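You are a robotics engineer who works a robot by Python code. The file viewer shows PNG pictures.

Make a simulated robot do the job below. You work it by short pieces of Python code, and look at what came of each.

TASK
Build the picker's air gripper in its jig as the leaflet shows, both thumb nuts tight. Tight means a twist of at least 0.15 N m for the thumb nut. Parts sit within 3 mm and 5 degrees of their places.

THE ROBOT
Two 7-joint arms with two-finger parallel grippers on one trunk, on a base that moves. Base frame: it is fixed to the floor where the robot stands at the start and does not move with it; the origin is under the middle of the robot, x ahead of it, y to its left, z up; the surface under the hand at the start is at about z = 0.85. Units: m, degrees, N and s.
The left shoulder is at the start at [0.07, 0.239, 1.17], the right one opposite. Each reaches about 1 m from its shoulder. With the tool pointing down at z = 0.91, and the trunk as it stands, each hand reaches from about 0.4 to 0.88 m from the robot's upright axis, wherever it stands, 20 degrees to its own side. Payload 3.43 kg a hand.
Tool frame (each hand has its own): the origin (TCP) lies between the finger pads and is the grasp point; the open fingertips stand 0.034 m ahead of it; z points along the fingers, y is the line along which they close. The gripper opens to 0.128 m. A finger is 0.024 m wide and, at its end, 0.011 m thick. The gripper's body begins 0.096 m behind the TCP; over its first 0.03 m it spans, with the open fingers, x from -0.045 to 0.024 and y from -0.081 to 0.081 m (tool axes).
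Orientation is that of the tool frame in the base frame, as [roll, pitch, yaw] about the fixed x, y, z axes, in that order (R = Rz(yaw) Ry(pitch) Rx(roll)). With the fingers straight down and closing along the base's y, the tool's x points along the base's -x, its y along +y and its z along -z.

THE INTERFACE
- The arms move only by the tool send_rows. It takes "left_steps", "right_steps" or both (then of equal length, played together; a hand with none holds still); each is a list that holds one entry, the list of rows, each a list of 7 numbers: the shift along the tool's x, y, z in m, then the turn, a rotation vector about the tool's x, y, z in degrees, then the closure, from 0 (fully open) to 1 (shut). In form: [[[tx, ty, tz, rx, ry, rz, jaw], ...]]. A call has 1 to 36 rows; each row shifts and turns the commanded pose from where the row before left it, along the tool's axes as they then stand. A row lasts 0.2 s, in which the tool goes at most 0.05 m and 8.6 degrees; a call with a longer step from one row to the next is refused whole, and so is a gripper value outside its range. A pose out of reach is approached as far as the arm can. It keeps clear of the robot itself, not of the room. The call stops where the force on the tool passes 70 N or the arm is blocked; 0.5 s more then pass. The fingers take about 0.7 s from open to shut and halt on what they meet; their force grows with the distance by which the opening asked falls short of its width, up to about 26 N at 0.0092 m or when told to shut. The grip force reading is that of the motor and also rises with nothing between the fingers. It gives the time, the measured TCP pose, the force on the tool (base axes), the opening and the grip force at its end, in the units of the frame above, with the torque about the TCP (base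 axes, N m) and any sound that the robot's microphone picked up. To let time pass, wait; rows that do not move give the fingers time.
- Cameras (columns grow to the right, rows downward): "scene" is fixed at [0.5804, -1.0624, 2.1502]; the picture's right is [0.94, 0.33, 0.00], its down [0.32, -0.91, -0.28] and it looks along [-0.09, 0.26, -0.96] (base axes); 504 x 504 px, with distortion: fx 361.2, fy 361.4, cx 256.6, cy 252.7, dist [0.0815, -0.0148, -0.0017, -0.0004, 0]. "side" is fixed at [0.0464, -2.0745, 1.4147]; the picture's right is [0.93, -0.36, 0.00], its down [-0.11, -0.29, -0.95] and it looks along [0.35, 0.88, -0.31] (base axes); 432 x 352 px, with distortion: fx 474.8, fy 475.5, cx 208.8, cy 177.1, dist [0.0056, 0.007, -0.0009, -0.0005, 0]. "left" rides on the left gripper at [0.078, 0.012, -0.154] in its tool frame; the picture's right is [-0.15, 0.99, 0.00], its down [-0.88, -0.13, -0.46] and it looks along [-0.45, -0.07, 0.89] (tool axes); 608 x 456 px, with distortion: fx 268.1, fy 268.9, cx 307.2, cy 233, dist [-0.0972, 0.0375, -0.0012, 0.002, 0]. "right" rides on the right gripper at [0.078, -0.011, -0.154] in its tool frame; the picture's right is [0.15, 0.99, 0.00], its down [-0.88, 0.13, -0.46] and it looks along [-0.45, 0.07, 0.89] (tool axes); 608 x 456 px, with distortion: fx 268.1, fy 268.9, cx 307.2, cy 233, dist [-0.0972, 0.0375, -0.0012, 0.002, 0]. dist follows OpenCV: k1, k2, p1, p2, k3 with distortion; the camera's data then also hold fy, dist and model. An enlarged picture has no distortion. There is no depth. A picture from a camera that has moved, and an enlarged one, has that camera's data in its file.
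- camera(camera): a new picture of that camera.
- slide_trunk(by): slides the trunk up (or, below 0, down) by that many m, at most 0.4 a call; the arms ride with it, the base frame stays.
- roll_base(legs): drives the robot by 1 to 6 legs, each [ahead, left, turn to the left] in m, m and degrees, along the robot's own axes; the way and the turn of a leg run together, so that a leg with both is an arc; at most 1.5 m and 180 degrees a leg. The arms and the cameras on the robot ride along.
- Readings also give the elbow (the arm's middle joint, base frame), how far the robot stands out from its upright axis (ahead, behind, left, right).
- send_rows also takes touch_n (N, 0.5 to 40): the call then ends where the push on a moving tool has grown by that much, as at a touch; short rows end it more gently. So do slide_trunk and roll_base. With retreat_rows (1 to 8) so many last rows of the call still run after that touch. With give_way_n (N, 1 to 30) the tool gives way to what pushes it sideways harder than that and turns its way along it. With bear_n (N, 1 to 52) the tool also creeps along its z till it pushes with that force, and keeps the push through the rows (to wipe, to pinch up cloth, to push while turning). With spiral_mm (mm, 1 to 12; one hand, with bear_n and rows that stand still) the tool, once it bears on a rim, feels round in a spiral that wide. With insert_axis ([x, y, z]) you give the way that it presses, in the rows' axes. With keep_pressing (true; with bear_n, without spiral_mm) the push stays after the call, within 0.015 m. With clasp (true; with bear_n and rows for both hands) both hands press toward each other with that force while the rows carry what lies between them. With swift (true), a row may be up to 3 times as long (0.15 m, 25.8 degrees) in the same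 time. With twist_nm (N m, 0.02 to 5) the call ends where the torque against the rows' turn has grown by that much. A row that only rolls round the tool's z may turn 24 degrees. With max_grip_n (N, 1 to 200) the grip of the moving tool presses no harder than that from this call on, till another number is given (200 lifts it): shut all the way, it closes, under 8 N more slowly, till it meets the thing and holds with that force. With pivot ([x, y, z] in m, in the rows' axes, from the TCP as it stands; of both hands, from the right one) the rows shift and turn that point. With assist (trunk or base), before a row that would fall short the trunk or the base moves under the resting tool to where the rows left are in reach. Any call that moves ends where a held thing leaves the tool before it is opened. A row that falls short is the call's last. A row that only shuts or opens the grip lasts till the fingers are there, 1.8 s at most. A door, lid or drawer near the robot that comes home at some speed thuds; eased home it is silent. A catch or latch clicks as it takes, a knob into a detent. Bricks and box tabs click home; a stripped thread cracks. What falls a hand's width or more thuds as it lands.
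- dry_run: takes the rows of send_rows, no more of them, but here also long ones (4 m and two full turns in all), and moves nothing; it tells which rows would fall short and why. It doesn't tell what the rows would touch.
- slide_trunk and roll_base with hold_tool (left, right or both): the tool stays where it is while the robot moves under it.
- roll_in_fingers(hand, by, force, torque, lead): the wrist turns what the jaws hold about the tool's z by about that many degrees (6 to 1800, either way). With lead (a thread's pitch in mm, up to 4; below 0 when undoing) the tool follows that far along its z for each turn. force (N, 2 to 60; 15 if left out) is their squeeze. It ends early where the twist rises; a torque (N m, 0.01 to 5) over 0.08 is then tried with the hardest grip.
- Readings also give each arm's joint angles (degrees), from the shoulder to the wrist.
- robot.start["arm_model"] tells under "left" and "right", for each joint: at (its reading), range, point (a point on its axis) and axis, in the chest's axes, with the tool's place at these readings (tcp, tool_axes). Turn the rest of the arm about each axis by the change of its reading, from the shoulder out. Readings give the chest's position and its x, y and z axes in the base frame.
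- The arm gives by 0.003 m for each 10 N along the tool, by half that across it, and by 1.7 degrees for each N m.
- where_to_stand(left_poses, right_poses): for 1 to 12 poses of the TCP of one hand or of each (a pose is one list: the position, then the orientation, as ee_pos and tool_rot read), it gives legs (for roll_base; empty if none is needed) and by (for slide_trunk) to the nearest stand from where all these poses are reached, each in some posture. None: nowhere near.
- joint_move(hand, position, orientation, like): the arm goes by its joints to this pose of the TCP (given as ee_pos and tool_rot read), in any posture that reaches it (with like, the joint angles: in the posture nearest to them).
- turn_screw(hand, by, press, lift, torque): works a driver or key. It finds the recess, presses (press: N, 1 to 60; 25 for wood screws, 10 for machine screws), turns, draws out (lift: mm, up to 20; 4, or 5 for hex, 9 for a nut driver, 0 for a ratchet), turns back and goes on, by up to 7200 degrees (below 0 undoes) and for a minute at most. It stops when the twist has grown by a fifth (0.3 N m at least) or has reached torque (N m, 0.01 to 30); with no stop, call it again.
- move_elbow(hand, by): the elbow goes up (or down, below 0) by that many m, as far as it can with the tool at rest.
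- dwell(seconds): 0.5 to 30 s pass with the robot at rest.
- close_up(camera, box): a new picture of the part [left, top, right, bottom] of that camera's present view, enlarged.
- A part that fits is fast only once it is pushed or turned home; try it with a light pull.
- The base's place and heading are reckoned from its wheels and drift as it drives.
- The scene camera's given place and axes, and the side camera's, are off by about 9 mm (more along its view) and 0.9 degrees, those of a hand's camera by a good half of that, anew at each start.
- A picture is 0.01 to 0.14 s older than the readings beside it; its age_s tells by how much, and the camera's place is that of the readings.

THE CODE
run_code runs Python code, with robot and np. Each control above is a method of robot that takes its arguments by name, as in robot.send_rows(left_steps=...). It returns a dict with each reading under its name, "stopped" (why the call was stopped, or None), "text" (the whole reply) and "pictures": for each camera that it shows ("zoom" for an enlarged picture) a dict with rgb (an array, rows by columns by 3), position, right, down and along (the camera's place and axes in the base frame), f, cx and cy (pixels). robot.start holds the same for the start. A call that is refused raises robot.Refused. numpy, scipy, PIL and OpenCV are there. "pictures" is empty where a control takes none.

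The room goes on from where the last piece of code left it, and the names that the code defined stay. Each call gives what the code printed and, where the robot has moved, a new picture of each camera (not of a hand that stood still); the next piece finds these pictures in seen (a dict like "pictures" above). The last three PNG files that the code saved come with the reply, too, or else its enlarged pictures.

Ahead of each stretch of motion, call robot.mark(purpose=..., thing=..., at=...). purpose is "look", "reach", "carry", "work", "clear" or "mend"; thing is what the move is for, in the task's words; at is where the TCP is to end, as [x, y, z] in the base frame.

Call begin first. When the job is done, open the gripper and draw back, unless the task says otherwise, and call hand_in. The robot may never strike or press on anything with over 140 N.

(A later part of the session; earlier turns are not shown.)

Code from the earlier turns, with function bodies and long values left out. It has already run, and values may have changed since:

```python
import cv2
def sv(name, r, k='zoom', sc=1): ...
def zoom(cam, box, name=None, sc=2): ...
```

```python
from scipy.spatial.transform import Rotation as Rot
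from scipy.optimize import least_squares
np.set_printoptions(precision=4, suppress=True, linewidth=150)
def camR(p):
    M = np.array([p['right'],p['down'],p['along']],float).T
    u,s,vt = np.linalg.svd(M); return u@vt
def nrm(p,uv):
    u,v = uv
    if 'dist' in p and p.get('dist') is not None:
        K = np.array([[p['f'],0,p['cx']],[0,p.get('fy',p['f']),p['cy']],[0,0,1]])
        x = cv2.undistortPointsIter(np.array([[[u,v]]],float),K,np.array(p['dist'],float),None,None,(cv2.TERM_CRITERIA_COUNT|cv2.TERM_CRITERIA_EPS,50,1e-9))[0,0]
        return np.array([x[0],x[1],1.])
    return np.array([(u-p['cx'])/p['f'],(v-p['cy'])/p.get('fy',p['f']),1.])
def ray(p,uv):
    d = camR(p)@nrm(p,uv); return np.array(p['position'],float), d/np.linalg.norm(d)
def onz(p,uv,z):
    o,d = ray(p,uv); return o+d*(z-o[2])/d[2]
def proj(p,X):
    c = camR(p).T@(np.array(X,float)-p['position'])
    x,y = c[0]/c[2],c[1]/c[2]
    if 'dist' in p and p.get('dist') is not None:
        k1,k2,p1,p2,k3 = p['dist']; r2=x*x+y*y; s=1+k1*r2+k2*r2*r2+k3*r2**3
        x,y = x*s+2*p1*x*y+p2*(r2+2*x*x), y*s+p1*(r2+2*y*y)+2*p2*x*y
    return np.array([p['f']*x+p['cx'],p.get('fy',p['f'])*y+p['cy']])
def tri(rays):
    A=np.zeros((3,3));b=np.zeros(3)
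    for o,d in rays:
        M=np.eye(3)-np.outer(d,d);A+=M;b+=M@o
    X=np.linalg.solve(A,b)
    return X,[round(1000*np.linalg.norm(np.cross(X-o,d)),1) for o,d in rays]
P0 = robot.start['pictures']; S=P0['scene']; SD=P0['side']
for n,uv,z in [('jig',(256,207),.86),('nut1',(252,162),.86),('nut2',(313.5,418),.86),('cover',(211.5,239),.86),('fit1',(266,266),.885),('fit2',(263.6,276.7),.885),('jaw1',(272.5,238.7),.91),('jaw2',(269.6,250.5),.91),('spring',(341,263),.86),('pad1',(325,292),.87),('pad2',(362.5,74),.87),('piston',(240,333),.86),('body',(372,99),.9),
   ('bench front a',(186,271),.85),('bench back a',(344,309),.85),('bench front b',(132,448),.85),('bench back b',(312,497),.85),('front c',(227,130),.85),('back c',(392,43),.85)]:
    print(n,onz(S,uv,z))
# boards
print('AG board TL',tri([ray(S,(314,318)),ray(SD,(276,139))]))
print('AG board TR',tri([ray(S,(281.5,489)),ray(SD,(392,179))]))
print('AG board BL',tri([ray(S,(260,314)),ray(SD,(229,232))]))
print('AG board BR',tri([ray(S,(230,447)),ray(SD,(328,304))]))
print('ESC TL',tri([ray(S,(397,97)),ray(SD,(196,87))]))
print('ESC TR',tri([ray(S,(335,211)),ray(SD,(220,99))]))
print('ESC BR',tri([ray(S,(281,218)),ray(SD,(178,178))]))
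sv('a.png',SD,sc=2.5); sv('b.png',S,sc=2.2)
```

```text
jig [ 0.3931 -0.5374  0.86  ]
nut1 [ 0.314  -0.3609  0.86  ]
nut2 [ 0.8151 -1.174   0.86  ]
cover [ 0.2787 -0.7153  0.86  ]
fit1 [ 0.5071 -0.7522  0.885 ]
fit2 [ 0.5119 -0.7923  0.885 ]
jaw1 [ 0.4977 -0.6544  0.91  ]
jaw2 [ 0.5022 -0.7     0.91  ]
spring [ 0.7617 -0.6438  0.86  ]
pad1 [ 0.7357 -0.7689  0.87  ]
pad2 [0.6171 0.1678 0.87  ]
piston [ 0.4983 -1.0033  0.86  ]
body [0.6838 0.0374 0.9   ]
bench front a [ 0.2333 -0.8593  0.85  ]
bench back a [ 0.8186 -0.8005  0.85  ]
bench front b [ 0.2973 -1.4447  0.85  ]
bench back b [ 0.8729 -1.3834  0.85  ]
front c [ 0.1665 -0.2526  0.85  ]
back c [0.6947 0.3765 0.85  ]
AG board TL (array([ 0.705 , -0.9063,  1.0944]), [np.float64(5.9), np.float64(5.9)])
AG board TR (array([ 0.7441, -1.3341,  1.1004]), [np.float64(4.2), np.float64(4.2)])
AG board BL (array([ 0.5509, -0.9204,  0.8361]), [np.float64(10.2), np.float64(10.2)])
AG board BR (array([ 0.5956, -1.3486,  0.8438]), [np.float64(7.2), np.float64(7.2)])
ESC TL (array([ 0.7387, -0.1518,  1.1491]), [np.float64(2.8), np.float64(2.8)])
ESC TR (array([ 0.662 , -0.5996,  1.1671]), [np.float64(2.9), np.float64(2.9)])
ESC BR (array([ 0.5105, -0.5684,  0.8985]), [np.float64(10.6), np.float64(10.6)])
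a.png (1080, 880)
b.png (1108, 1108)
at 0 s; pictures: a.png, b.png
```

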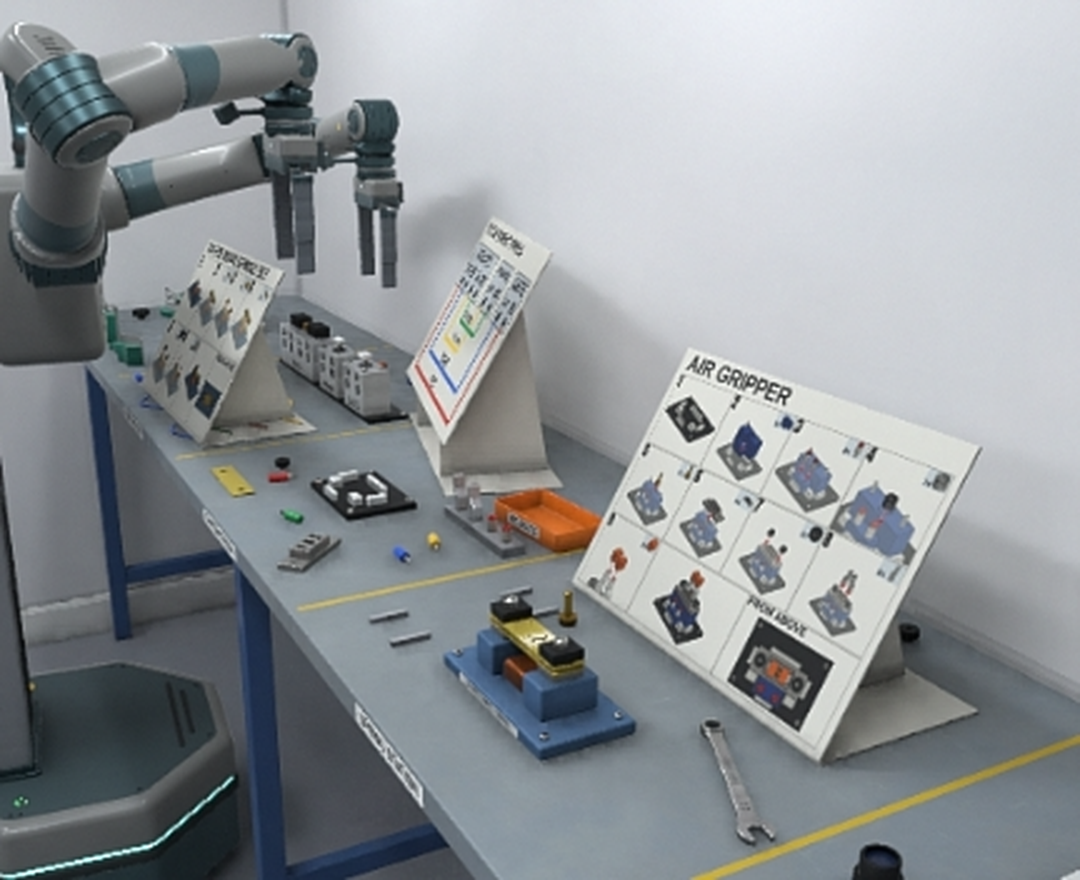

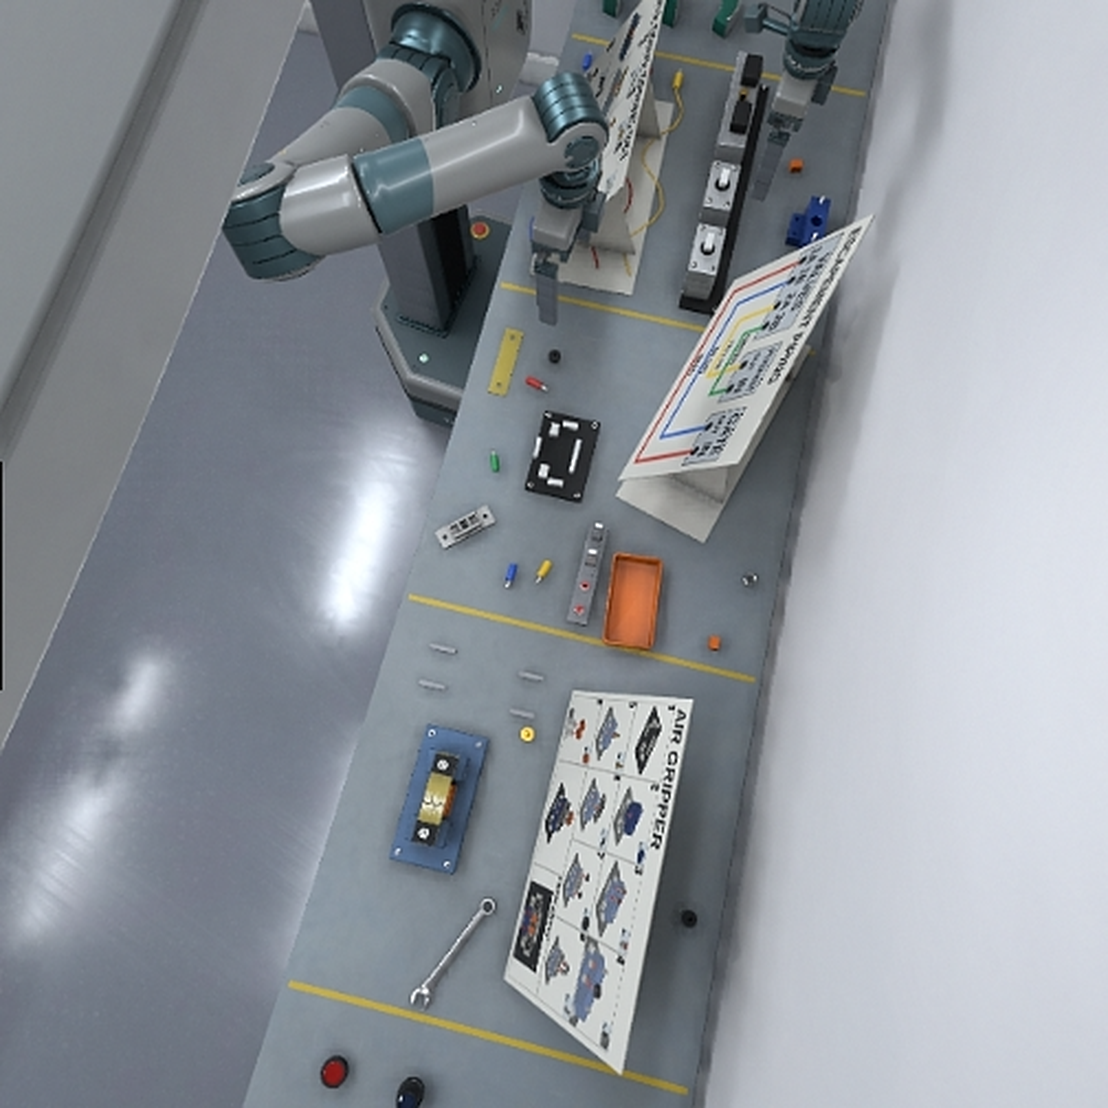

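```python
zoom('side',[0,180,210,351],'a.png',2.5)
zoom('side',[30,95,130,176],'b.png',2.5)
zoom('scene',[60,0,300,240],'c.png',2)
for uv in [(0,343),(70,170),(138,0)]:
    print(uv,onz(S,uv,0),onz(S,uv,.9))
print('leg foot',onz(SD,(48.5,255),0))
for z in [0,0.05,0.1,.15,.2]: print('leg2',z,onz(SD,(108,352),z))
print(onz(SD,(97,225),.82),onz(SD,(36,146),.82))
```

```text
a.png (1080, 872)
b.png (1080, 872)
c.png (1008, 1008)
(0, 343) [-0.8017 -1.4456  0.    ] [-0.2232 -1.2852  0.9   ]
(70, 170) [-0.9492 -0.3511  0.    ] [-0.309  -0.6488  0.9   ]
(138, 0) [-1.0947  1.0628  0.    ] [-0.3936  0.1732  0.9   ]
leg foot [0.0898 0.8344 0.    ]
leg2 0 [ 0.2769 -0.2429  0.    ]
leg2 0.05 [ 0.2688 -0.3077  0.05  ]
leg2 0.1 [ 0.2606 -0.3724  0.1   ]
leg2 0.15 [ 0.2525 -0.4371  0.15  ]
leg2 0.2 [ 0.2443 -0.5019  0.2   ]
[ 0.2163 -0.6994  0.82  ] [0.0845 0.3961 0.82  ]
at 0 s; pictures: a.png, b.png, c.png
```

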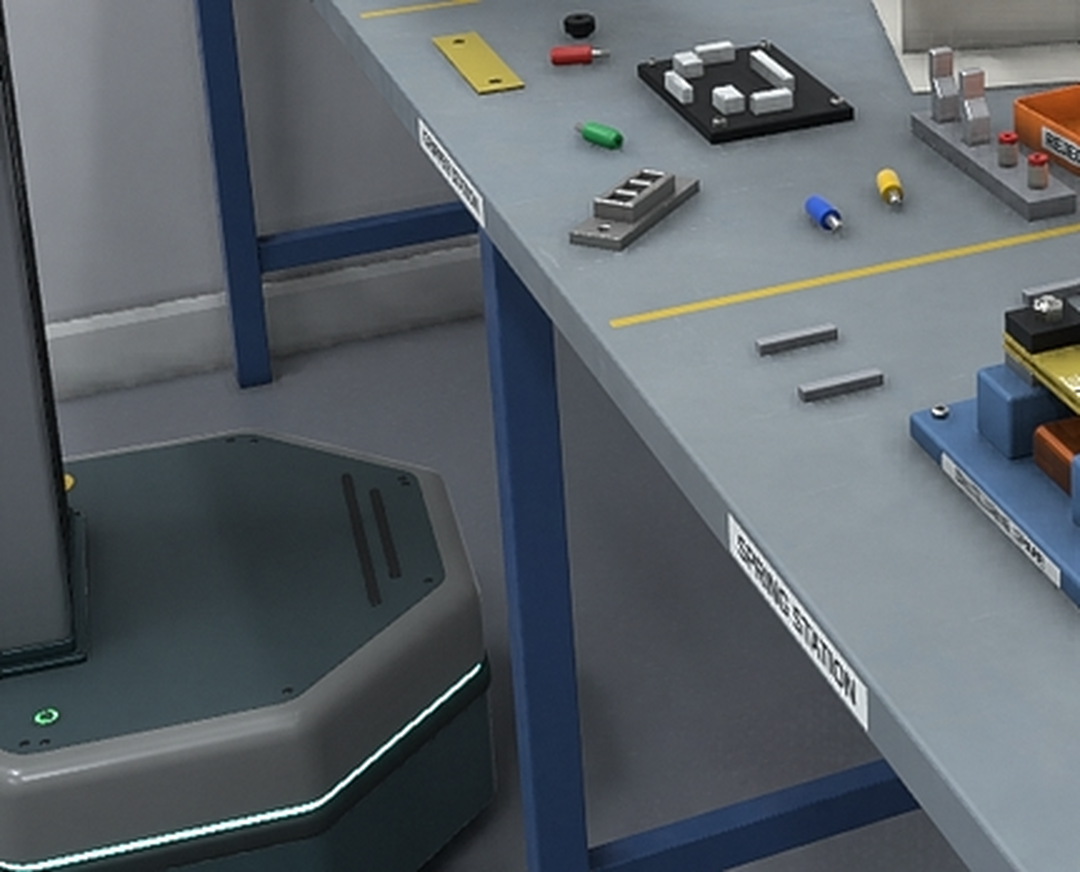

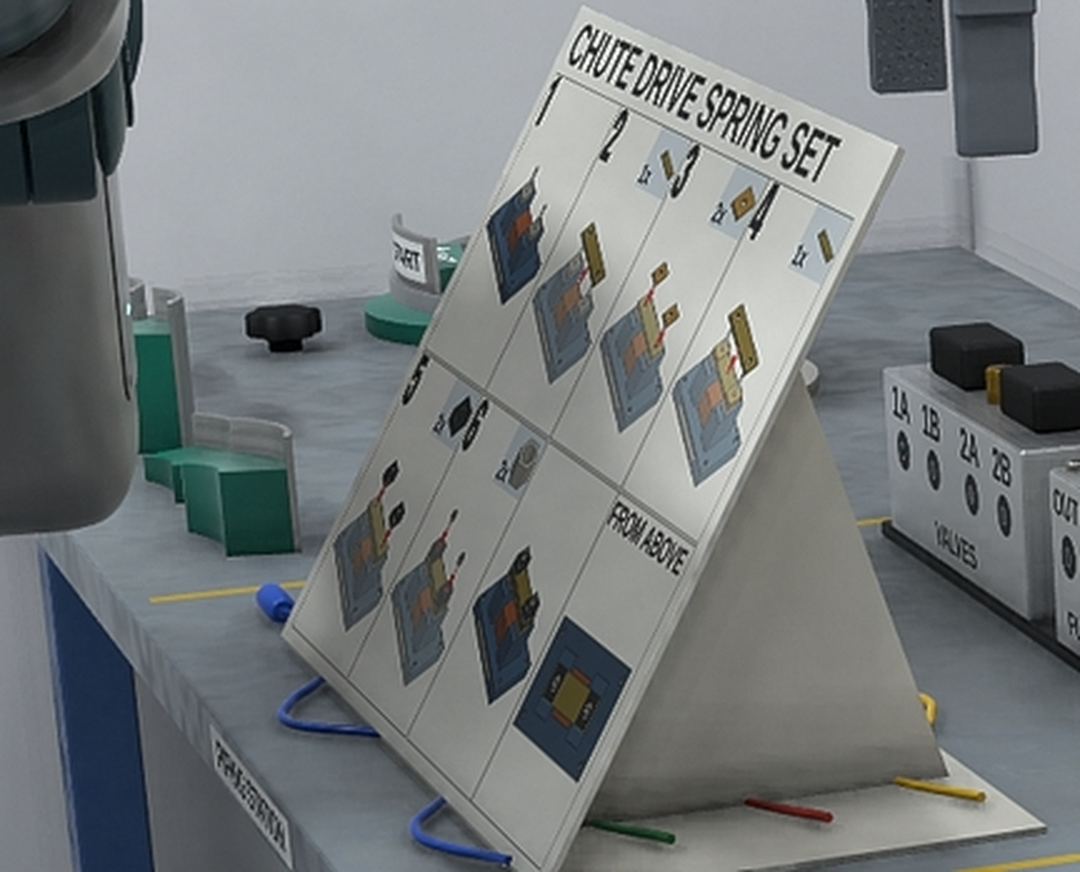

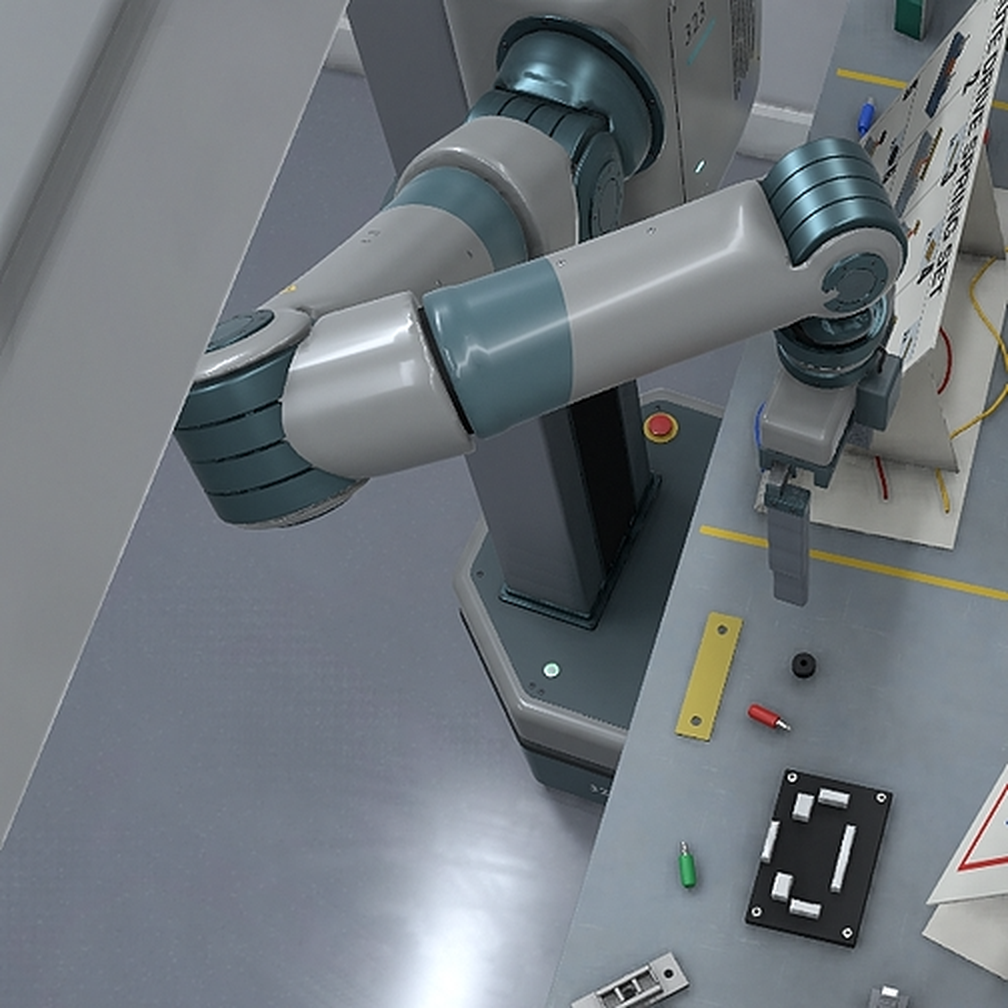

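```python
zs=zoom('side',[72,8,190,125],'a.png',2.5)
print({k:v for k,v in zs.items() if k!='rgb'})
z2=zoom('side',[335,215,431,293],'b.png',2.5)
z3=zoom('scene',[270,375,354,459],'c.png',2)
```

```text
a.png (1080, 872)
{'position': array([ 0.0464, -2.0745,  1.4147]), 'right': array([ 0.931, -0.365,  0.   ]), 'down': array([-0.1136, -0.2899, -0.9503]), 'along': array([ 0.3469,  0.8847, -0.3114]), 'f': 1422.8, 'cx': 448.7, 'cy': 504.8, 'age_s': 0.053}
b.png (1080, 872)
c.png (1008, 1008)
at 0 s; pictures: a.png, b.png, c.png
```

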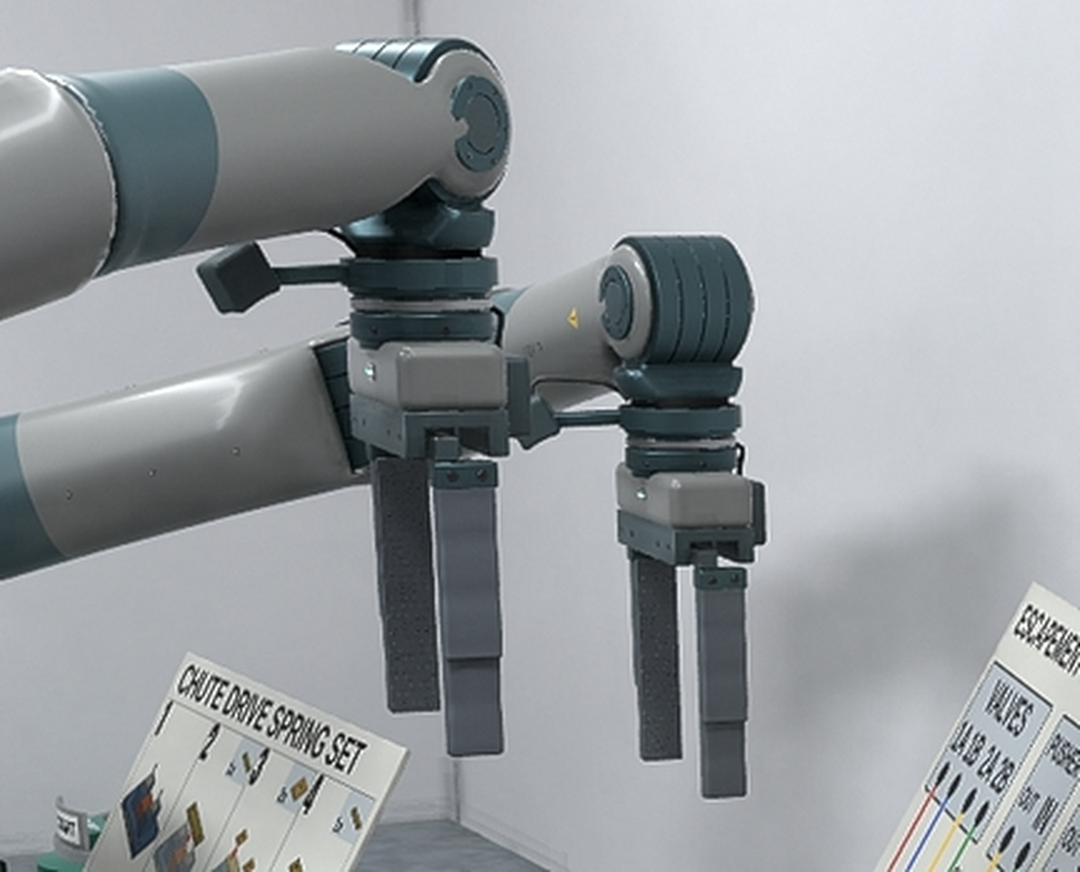

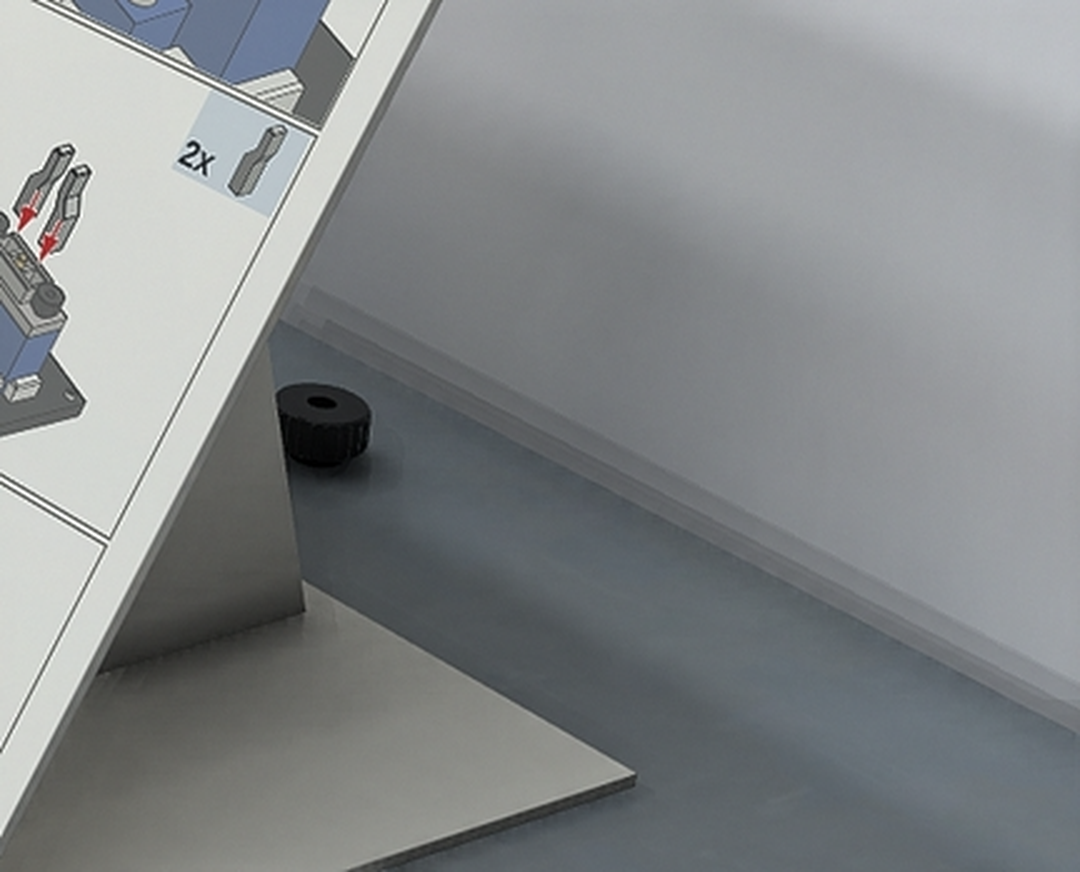

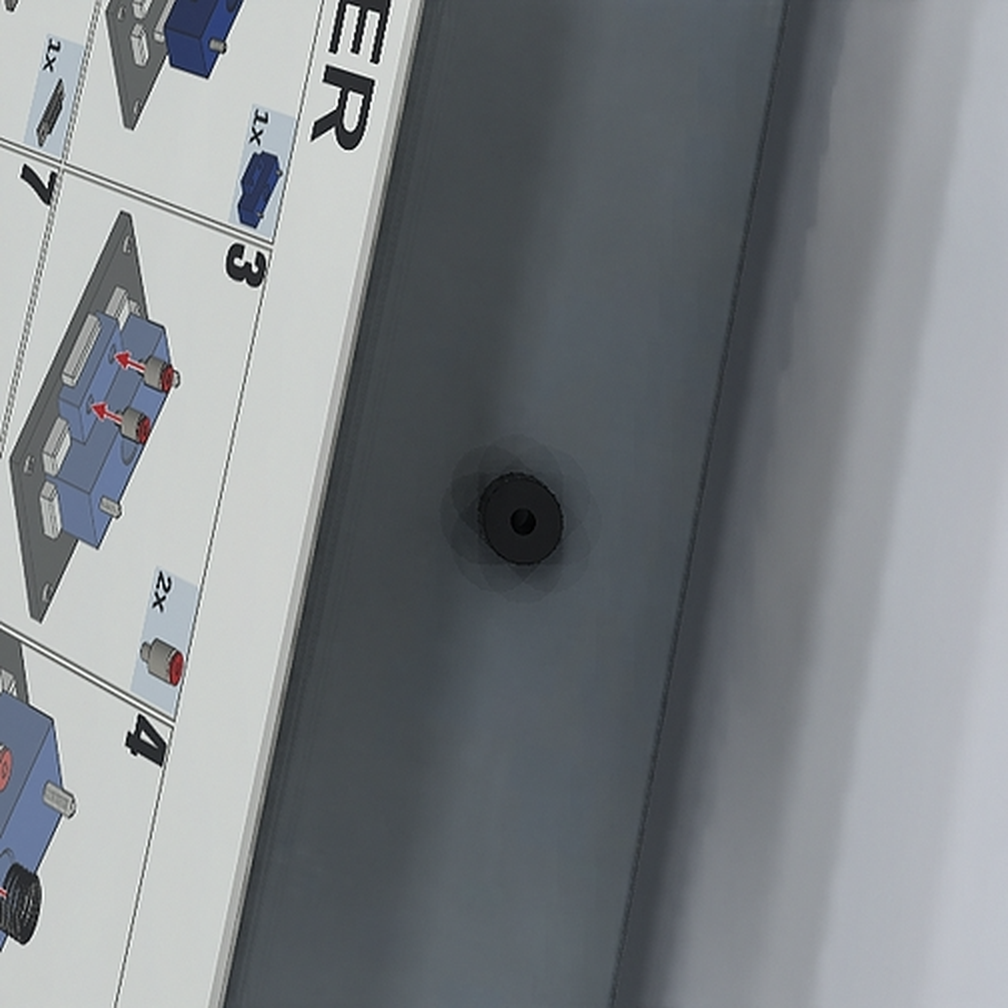

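```python
PICS={}
def zz(name,cam,box,sc=2,save=True):
    r = robot.close_up(camera=cam, box=[float(b) for b in box]); p=dict(r['pictures']['zoom']); p['cam']=cam; p['sc']=sc; p['stand']=STAND
    PICS[name]=p
    if save: sv(name+'.png',p,sc=sc)
    return p
STAND=0
zz('s_jig','scene',[200,150,300,250]); zz('s_rack','scene',[200,220,350,370]); zz('s_val','scene',[296,56,396,156])
```

```text
s_jig.png (1008, 1008)
s_rack.png (1008, 1008)
s_val.png (1008, 1008)
at 0 s; pictures: s_jig.png, s_rack.png, s_val.png
```

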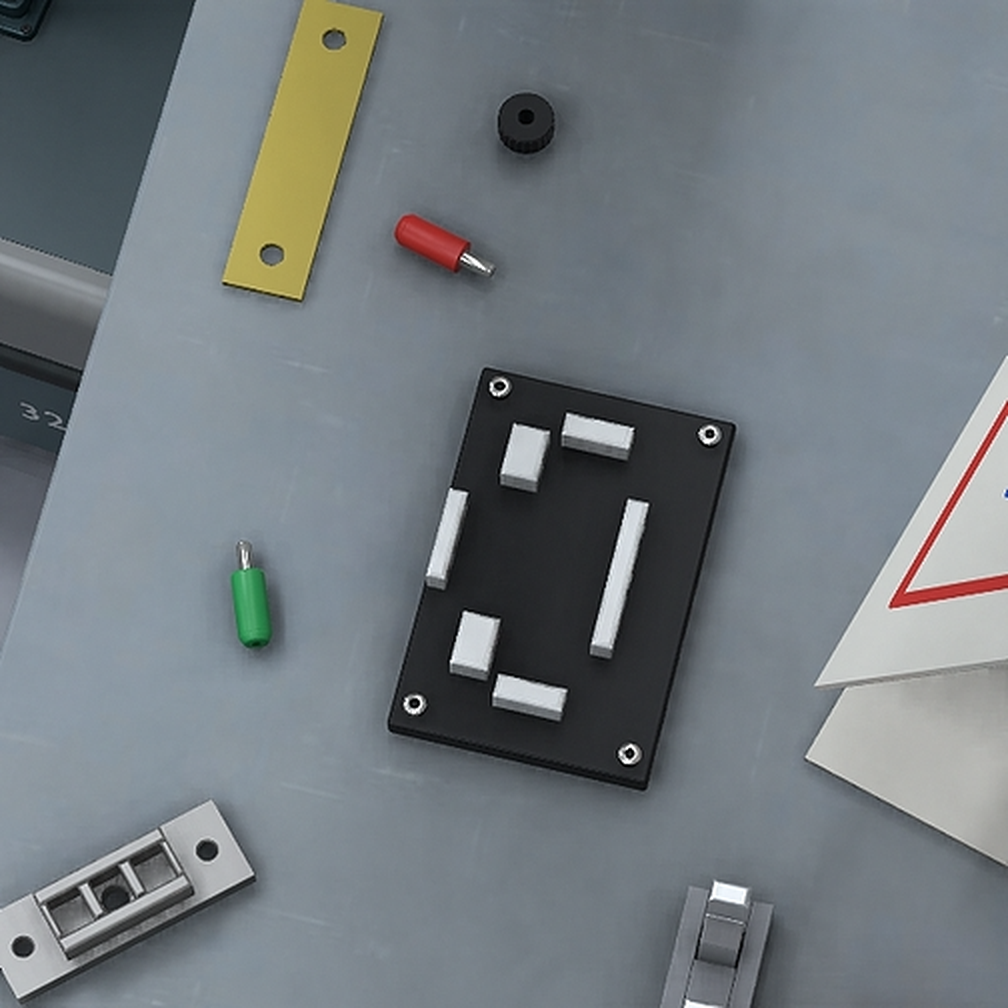

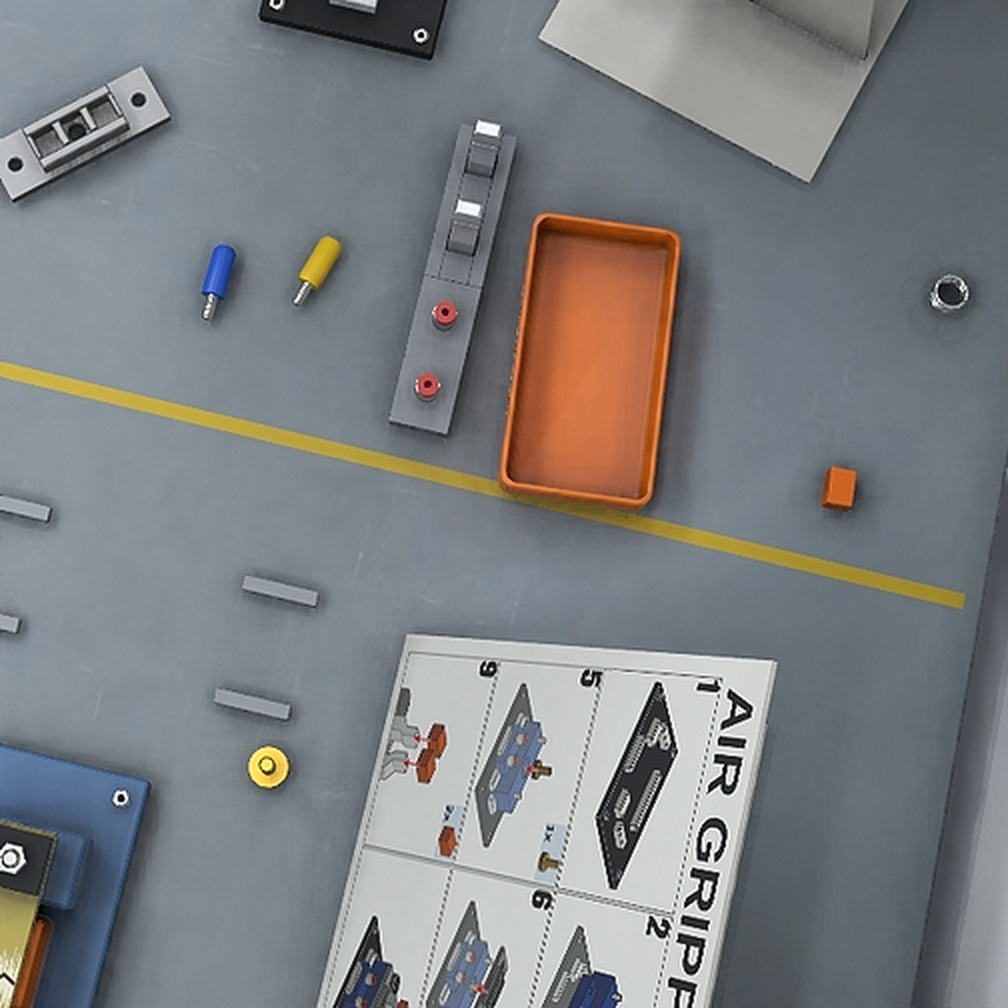

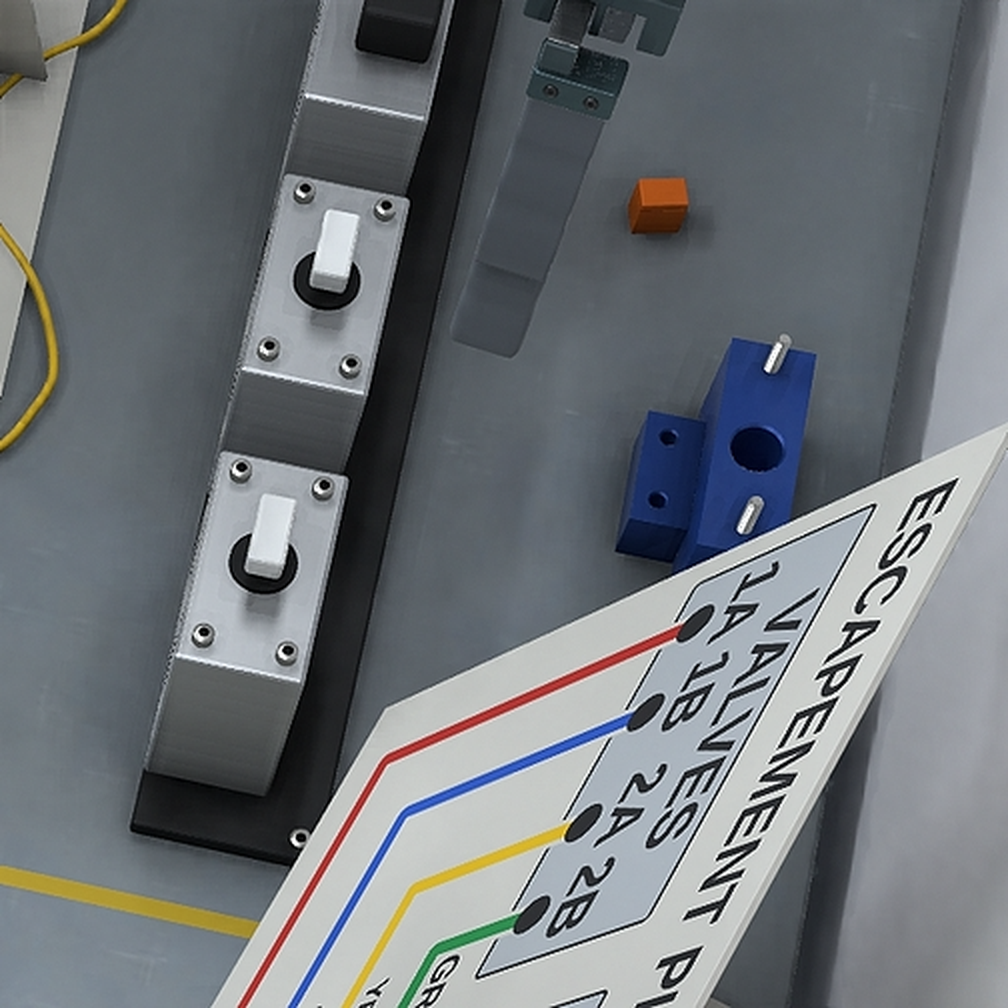

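```python
zz('r_jig','right',[170,60,370,210]); zz('r_cov','right',[0,30,280,240]); zz('l_val','left',[170,50,460,268])
```

```text
r_jig.png (1216, 908)
r_cov.png (1216, 908)
l_val.png (1216, 908)
at 0 s; pictures: r_jig.png, r_cov.png, l_val.png
```

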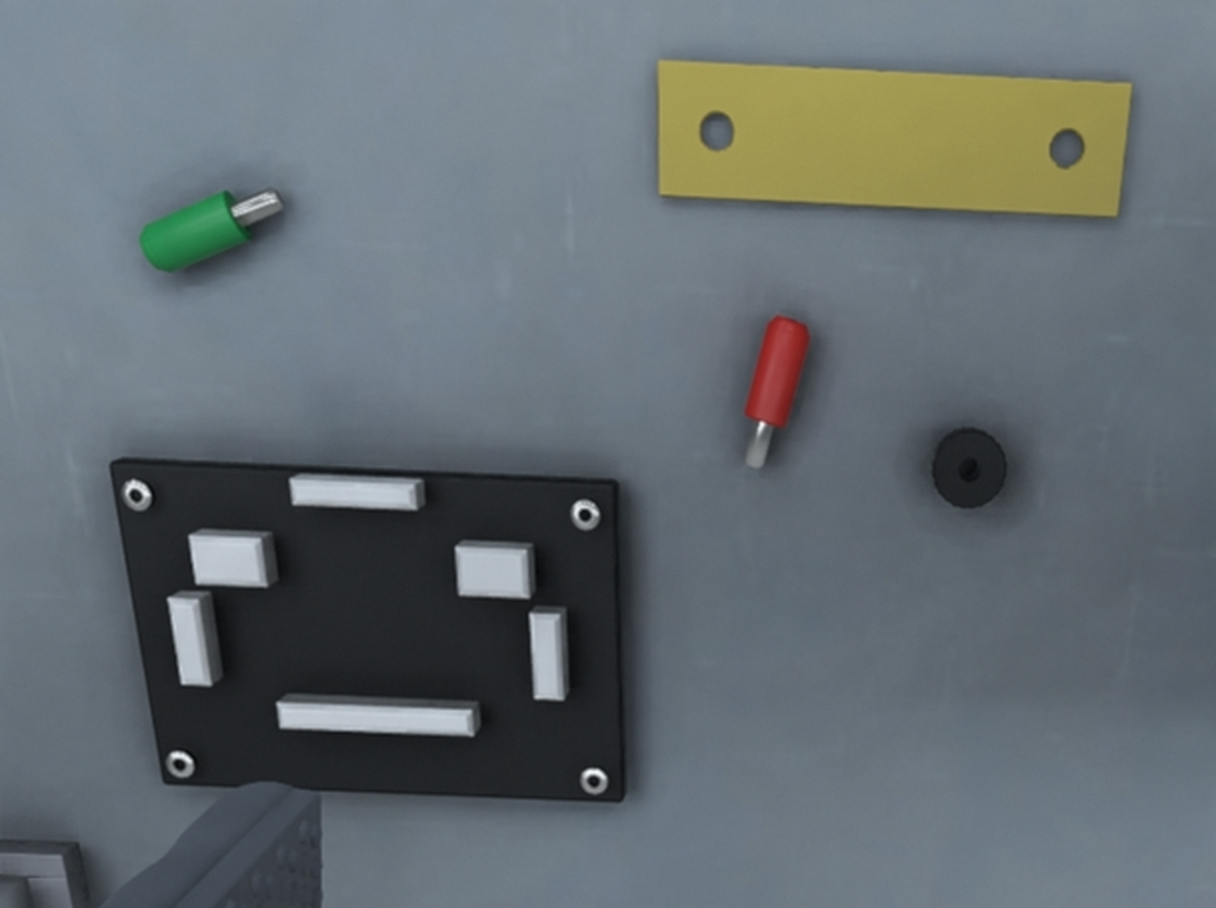

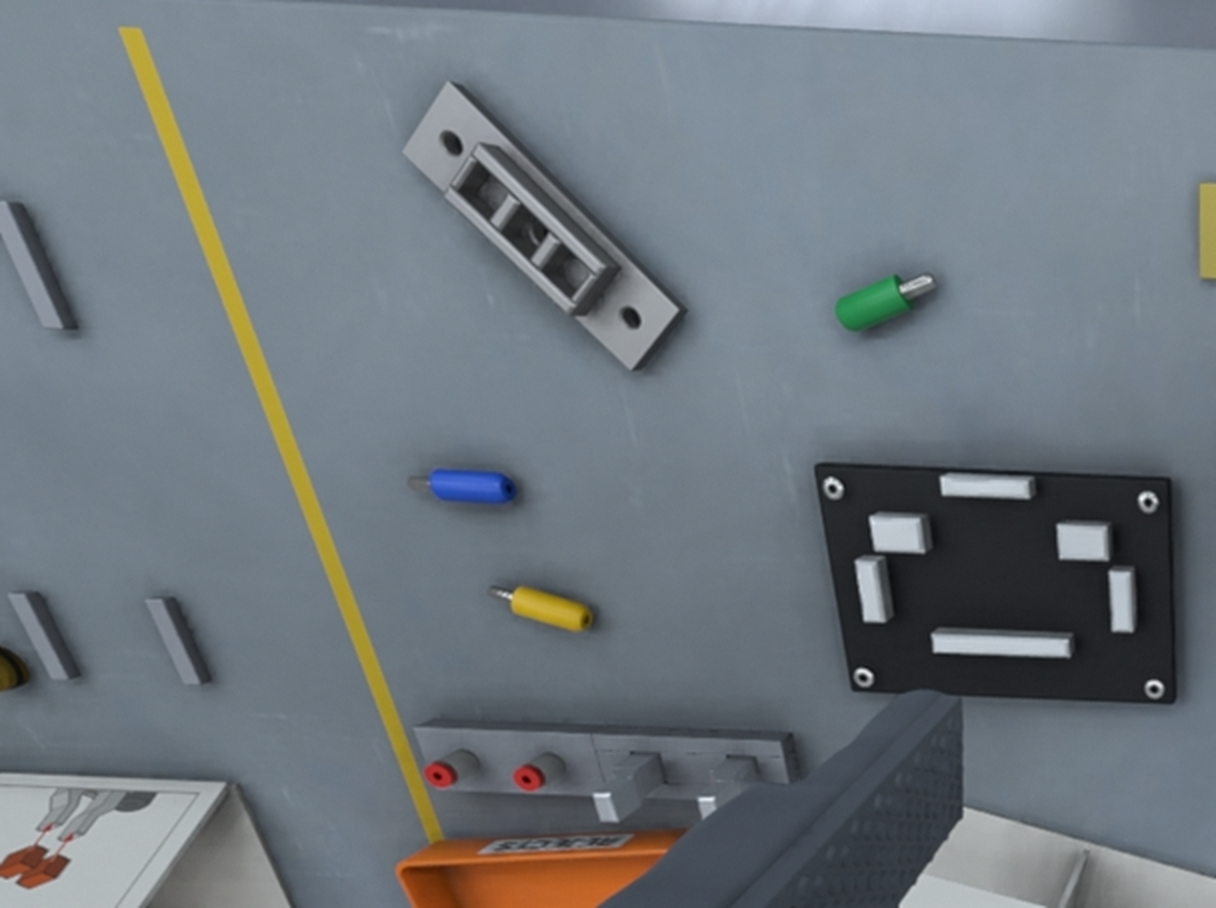

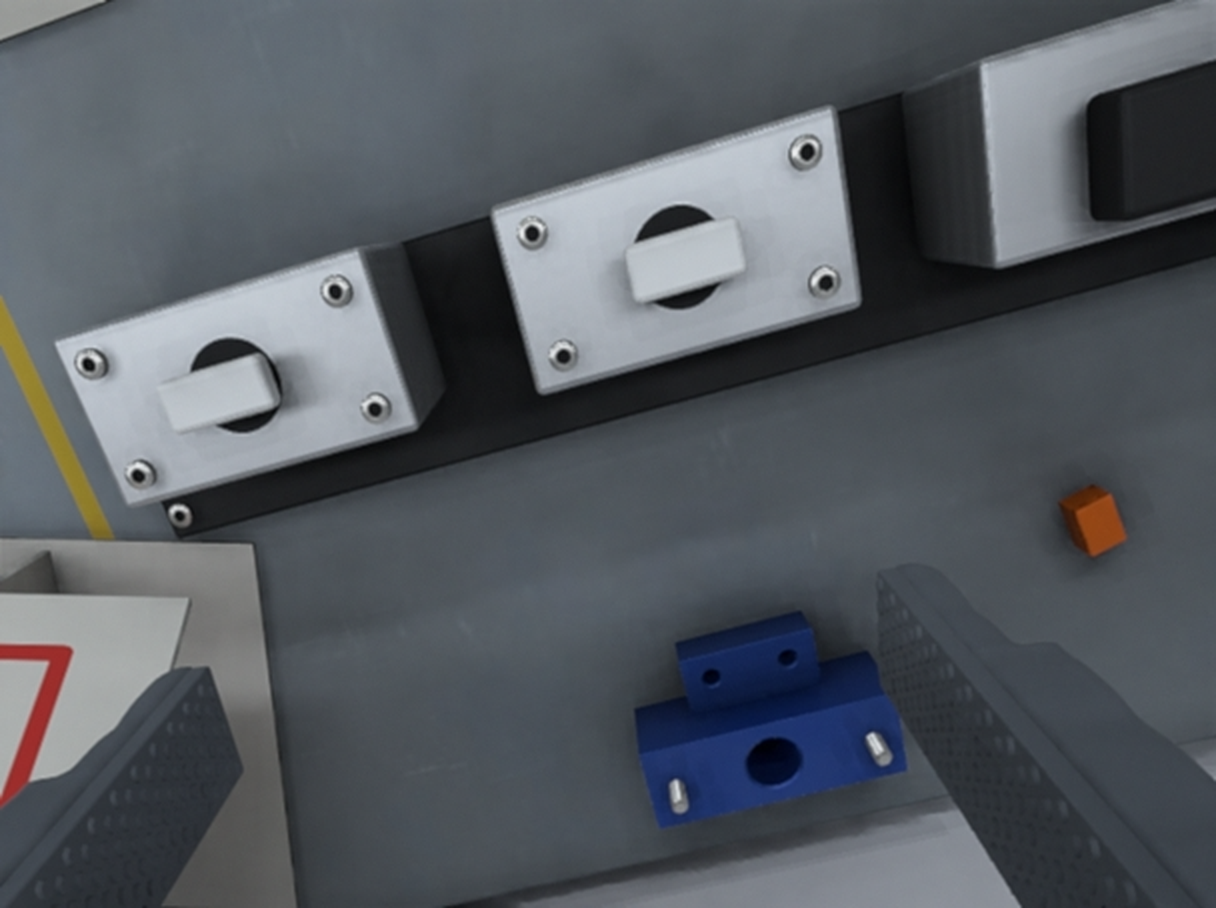

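```python
zz('d_jig','side',[100,165,215,258],2.5); zz('d_val','side',[90,80,200,170],2.5); zz('d_spr','side',[140,215,260,312],2.5)
```

```text
d_jig.png (1080, 872)
d_val.png (1080, 872)
d_spr.png (1080, 872)
at 0 s; pictures: d_jig.png, d_val.png, d_spr.png
```

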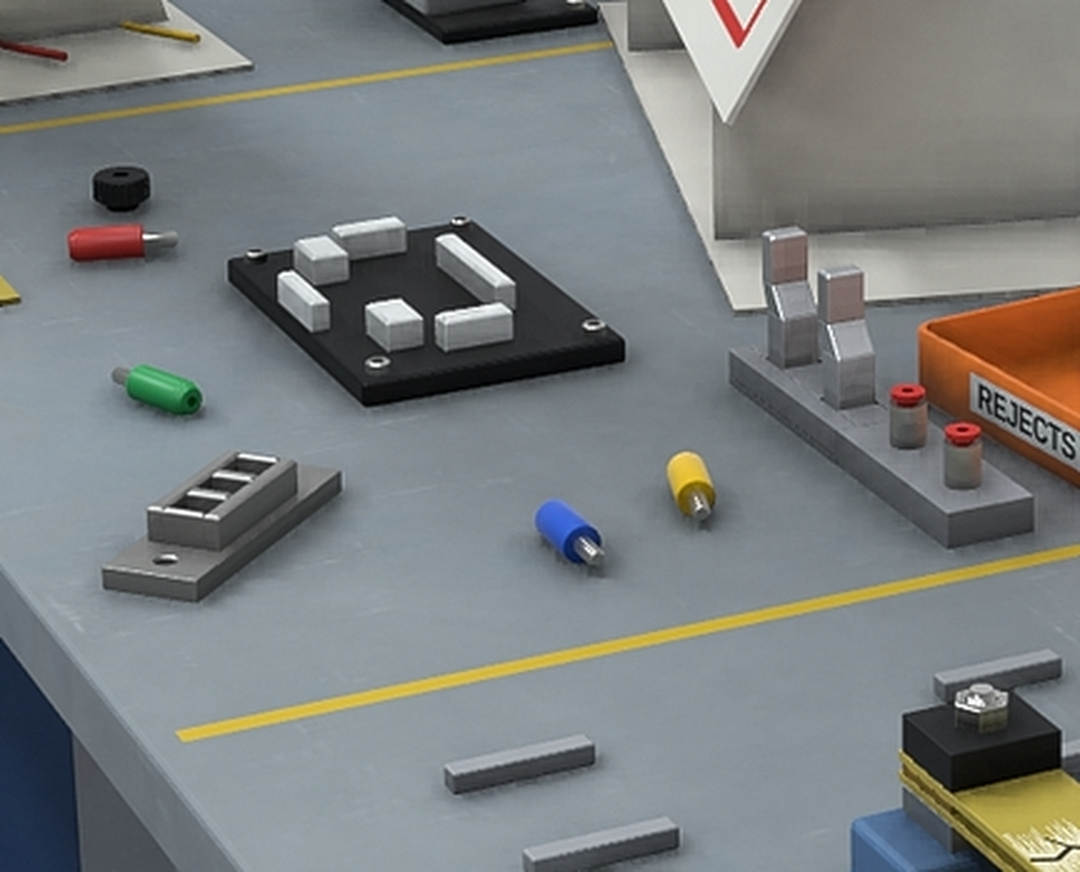

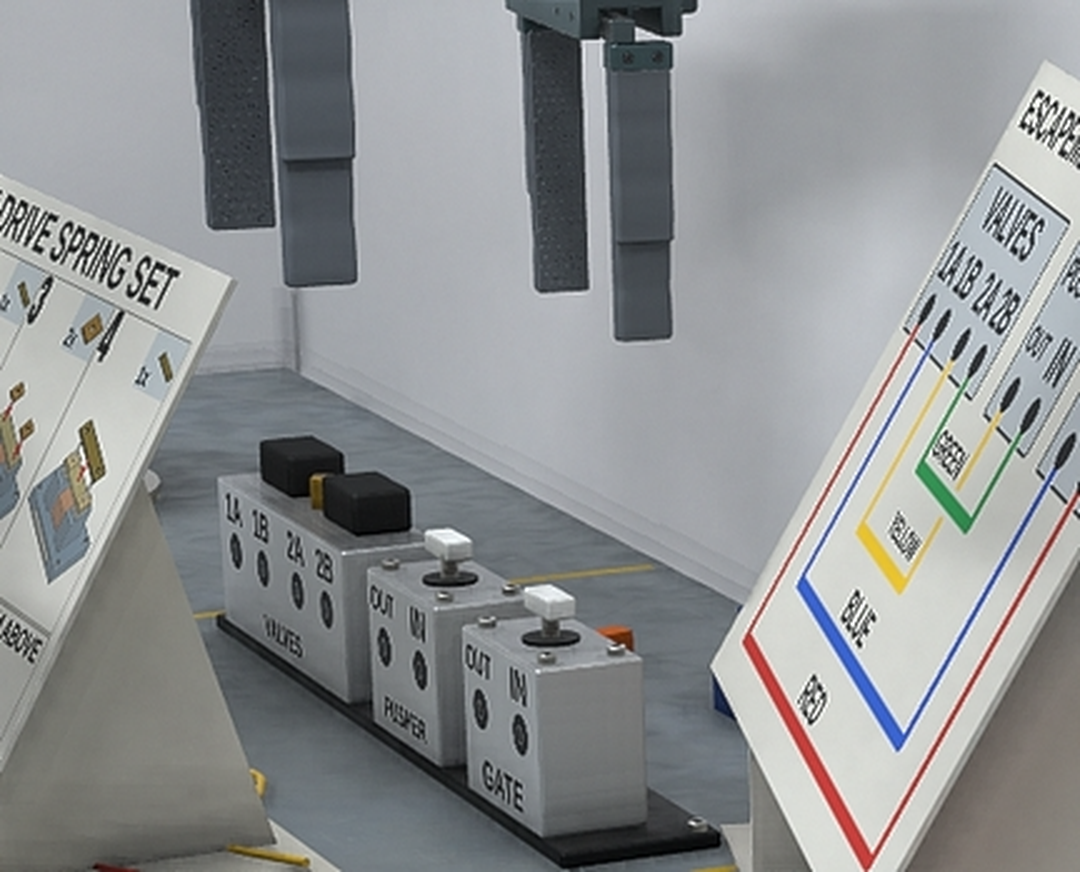

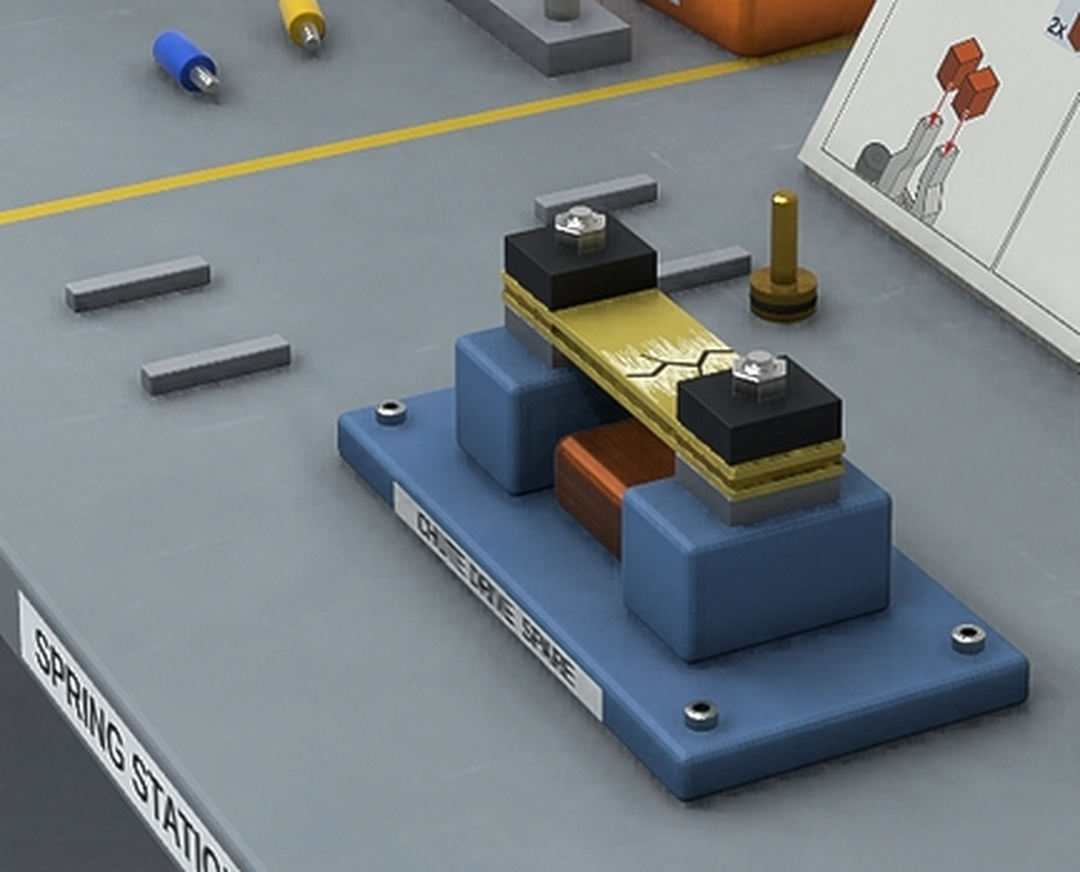

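```python
zz('l_f1','left',[160,195,262,271]); zz('l_f2','left',[350,172,452,248]); zz('s_rf','scene',[215,85,299,169])
```

```text
l_f1.png (1216, 908)
l_f2.png (1216, 908)
s_rf.png (1008, 1008)
at 0 s; pictures: l_f1.png, l_f2.png, s_rf.png
```

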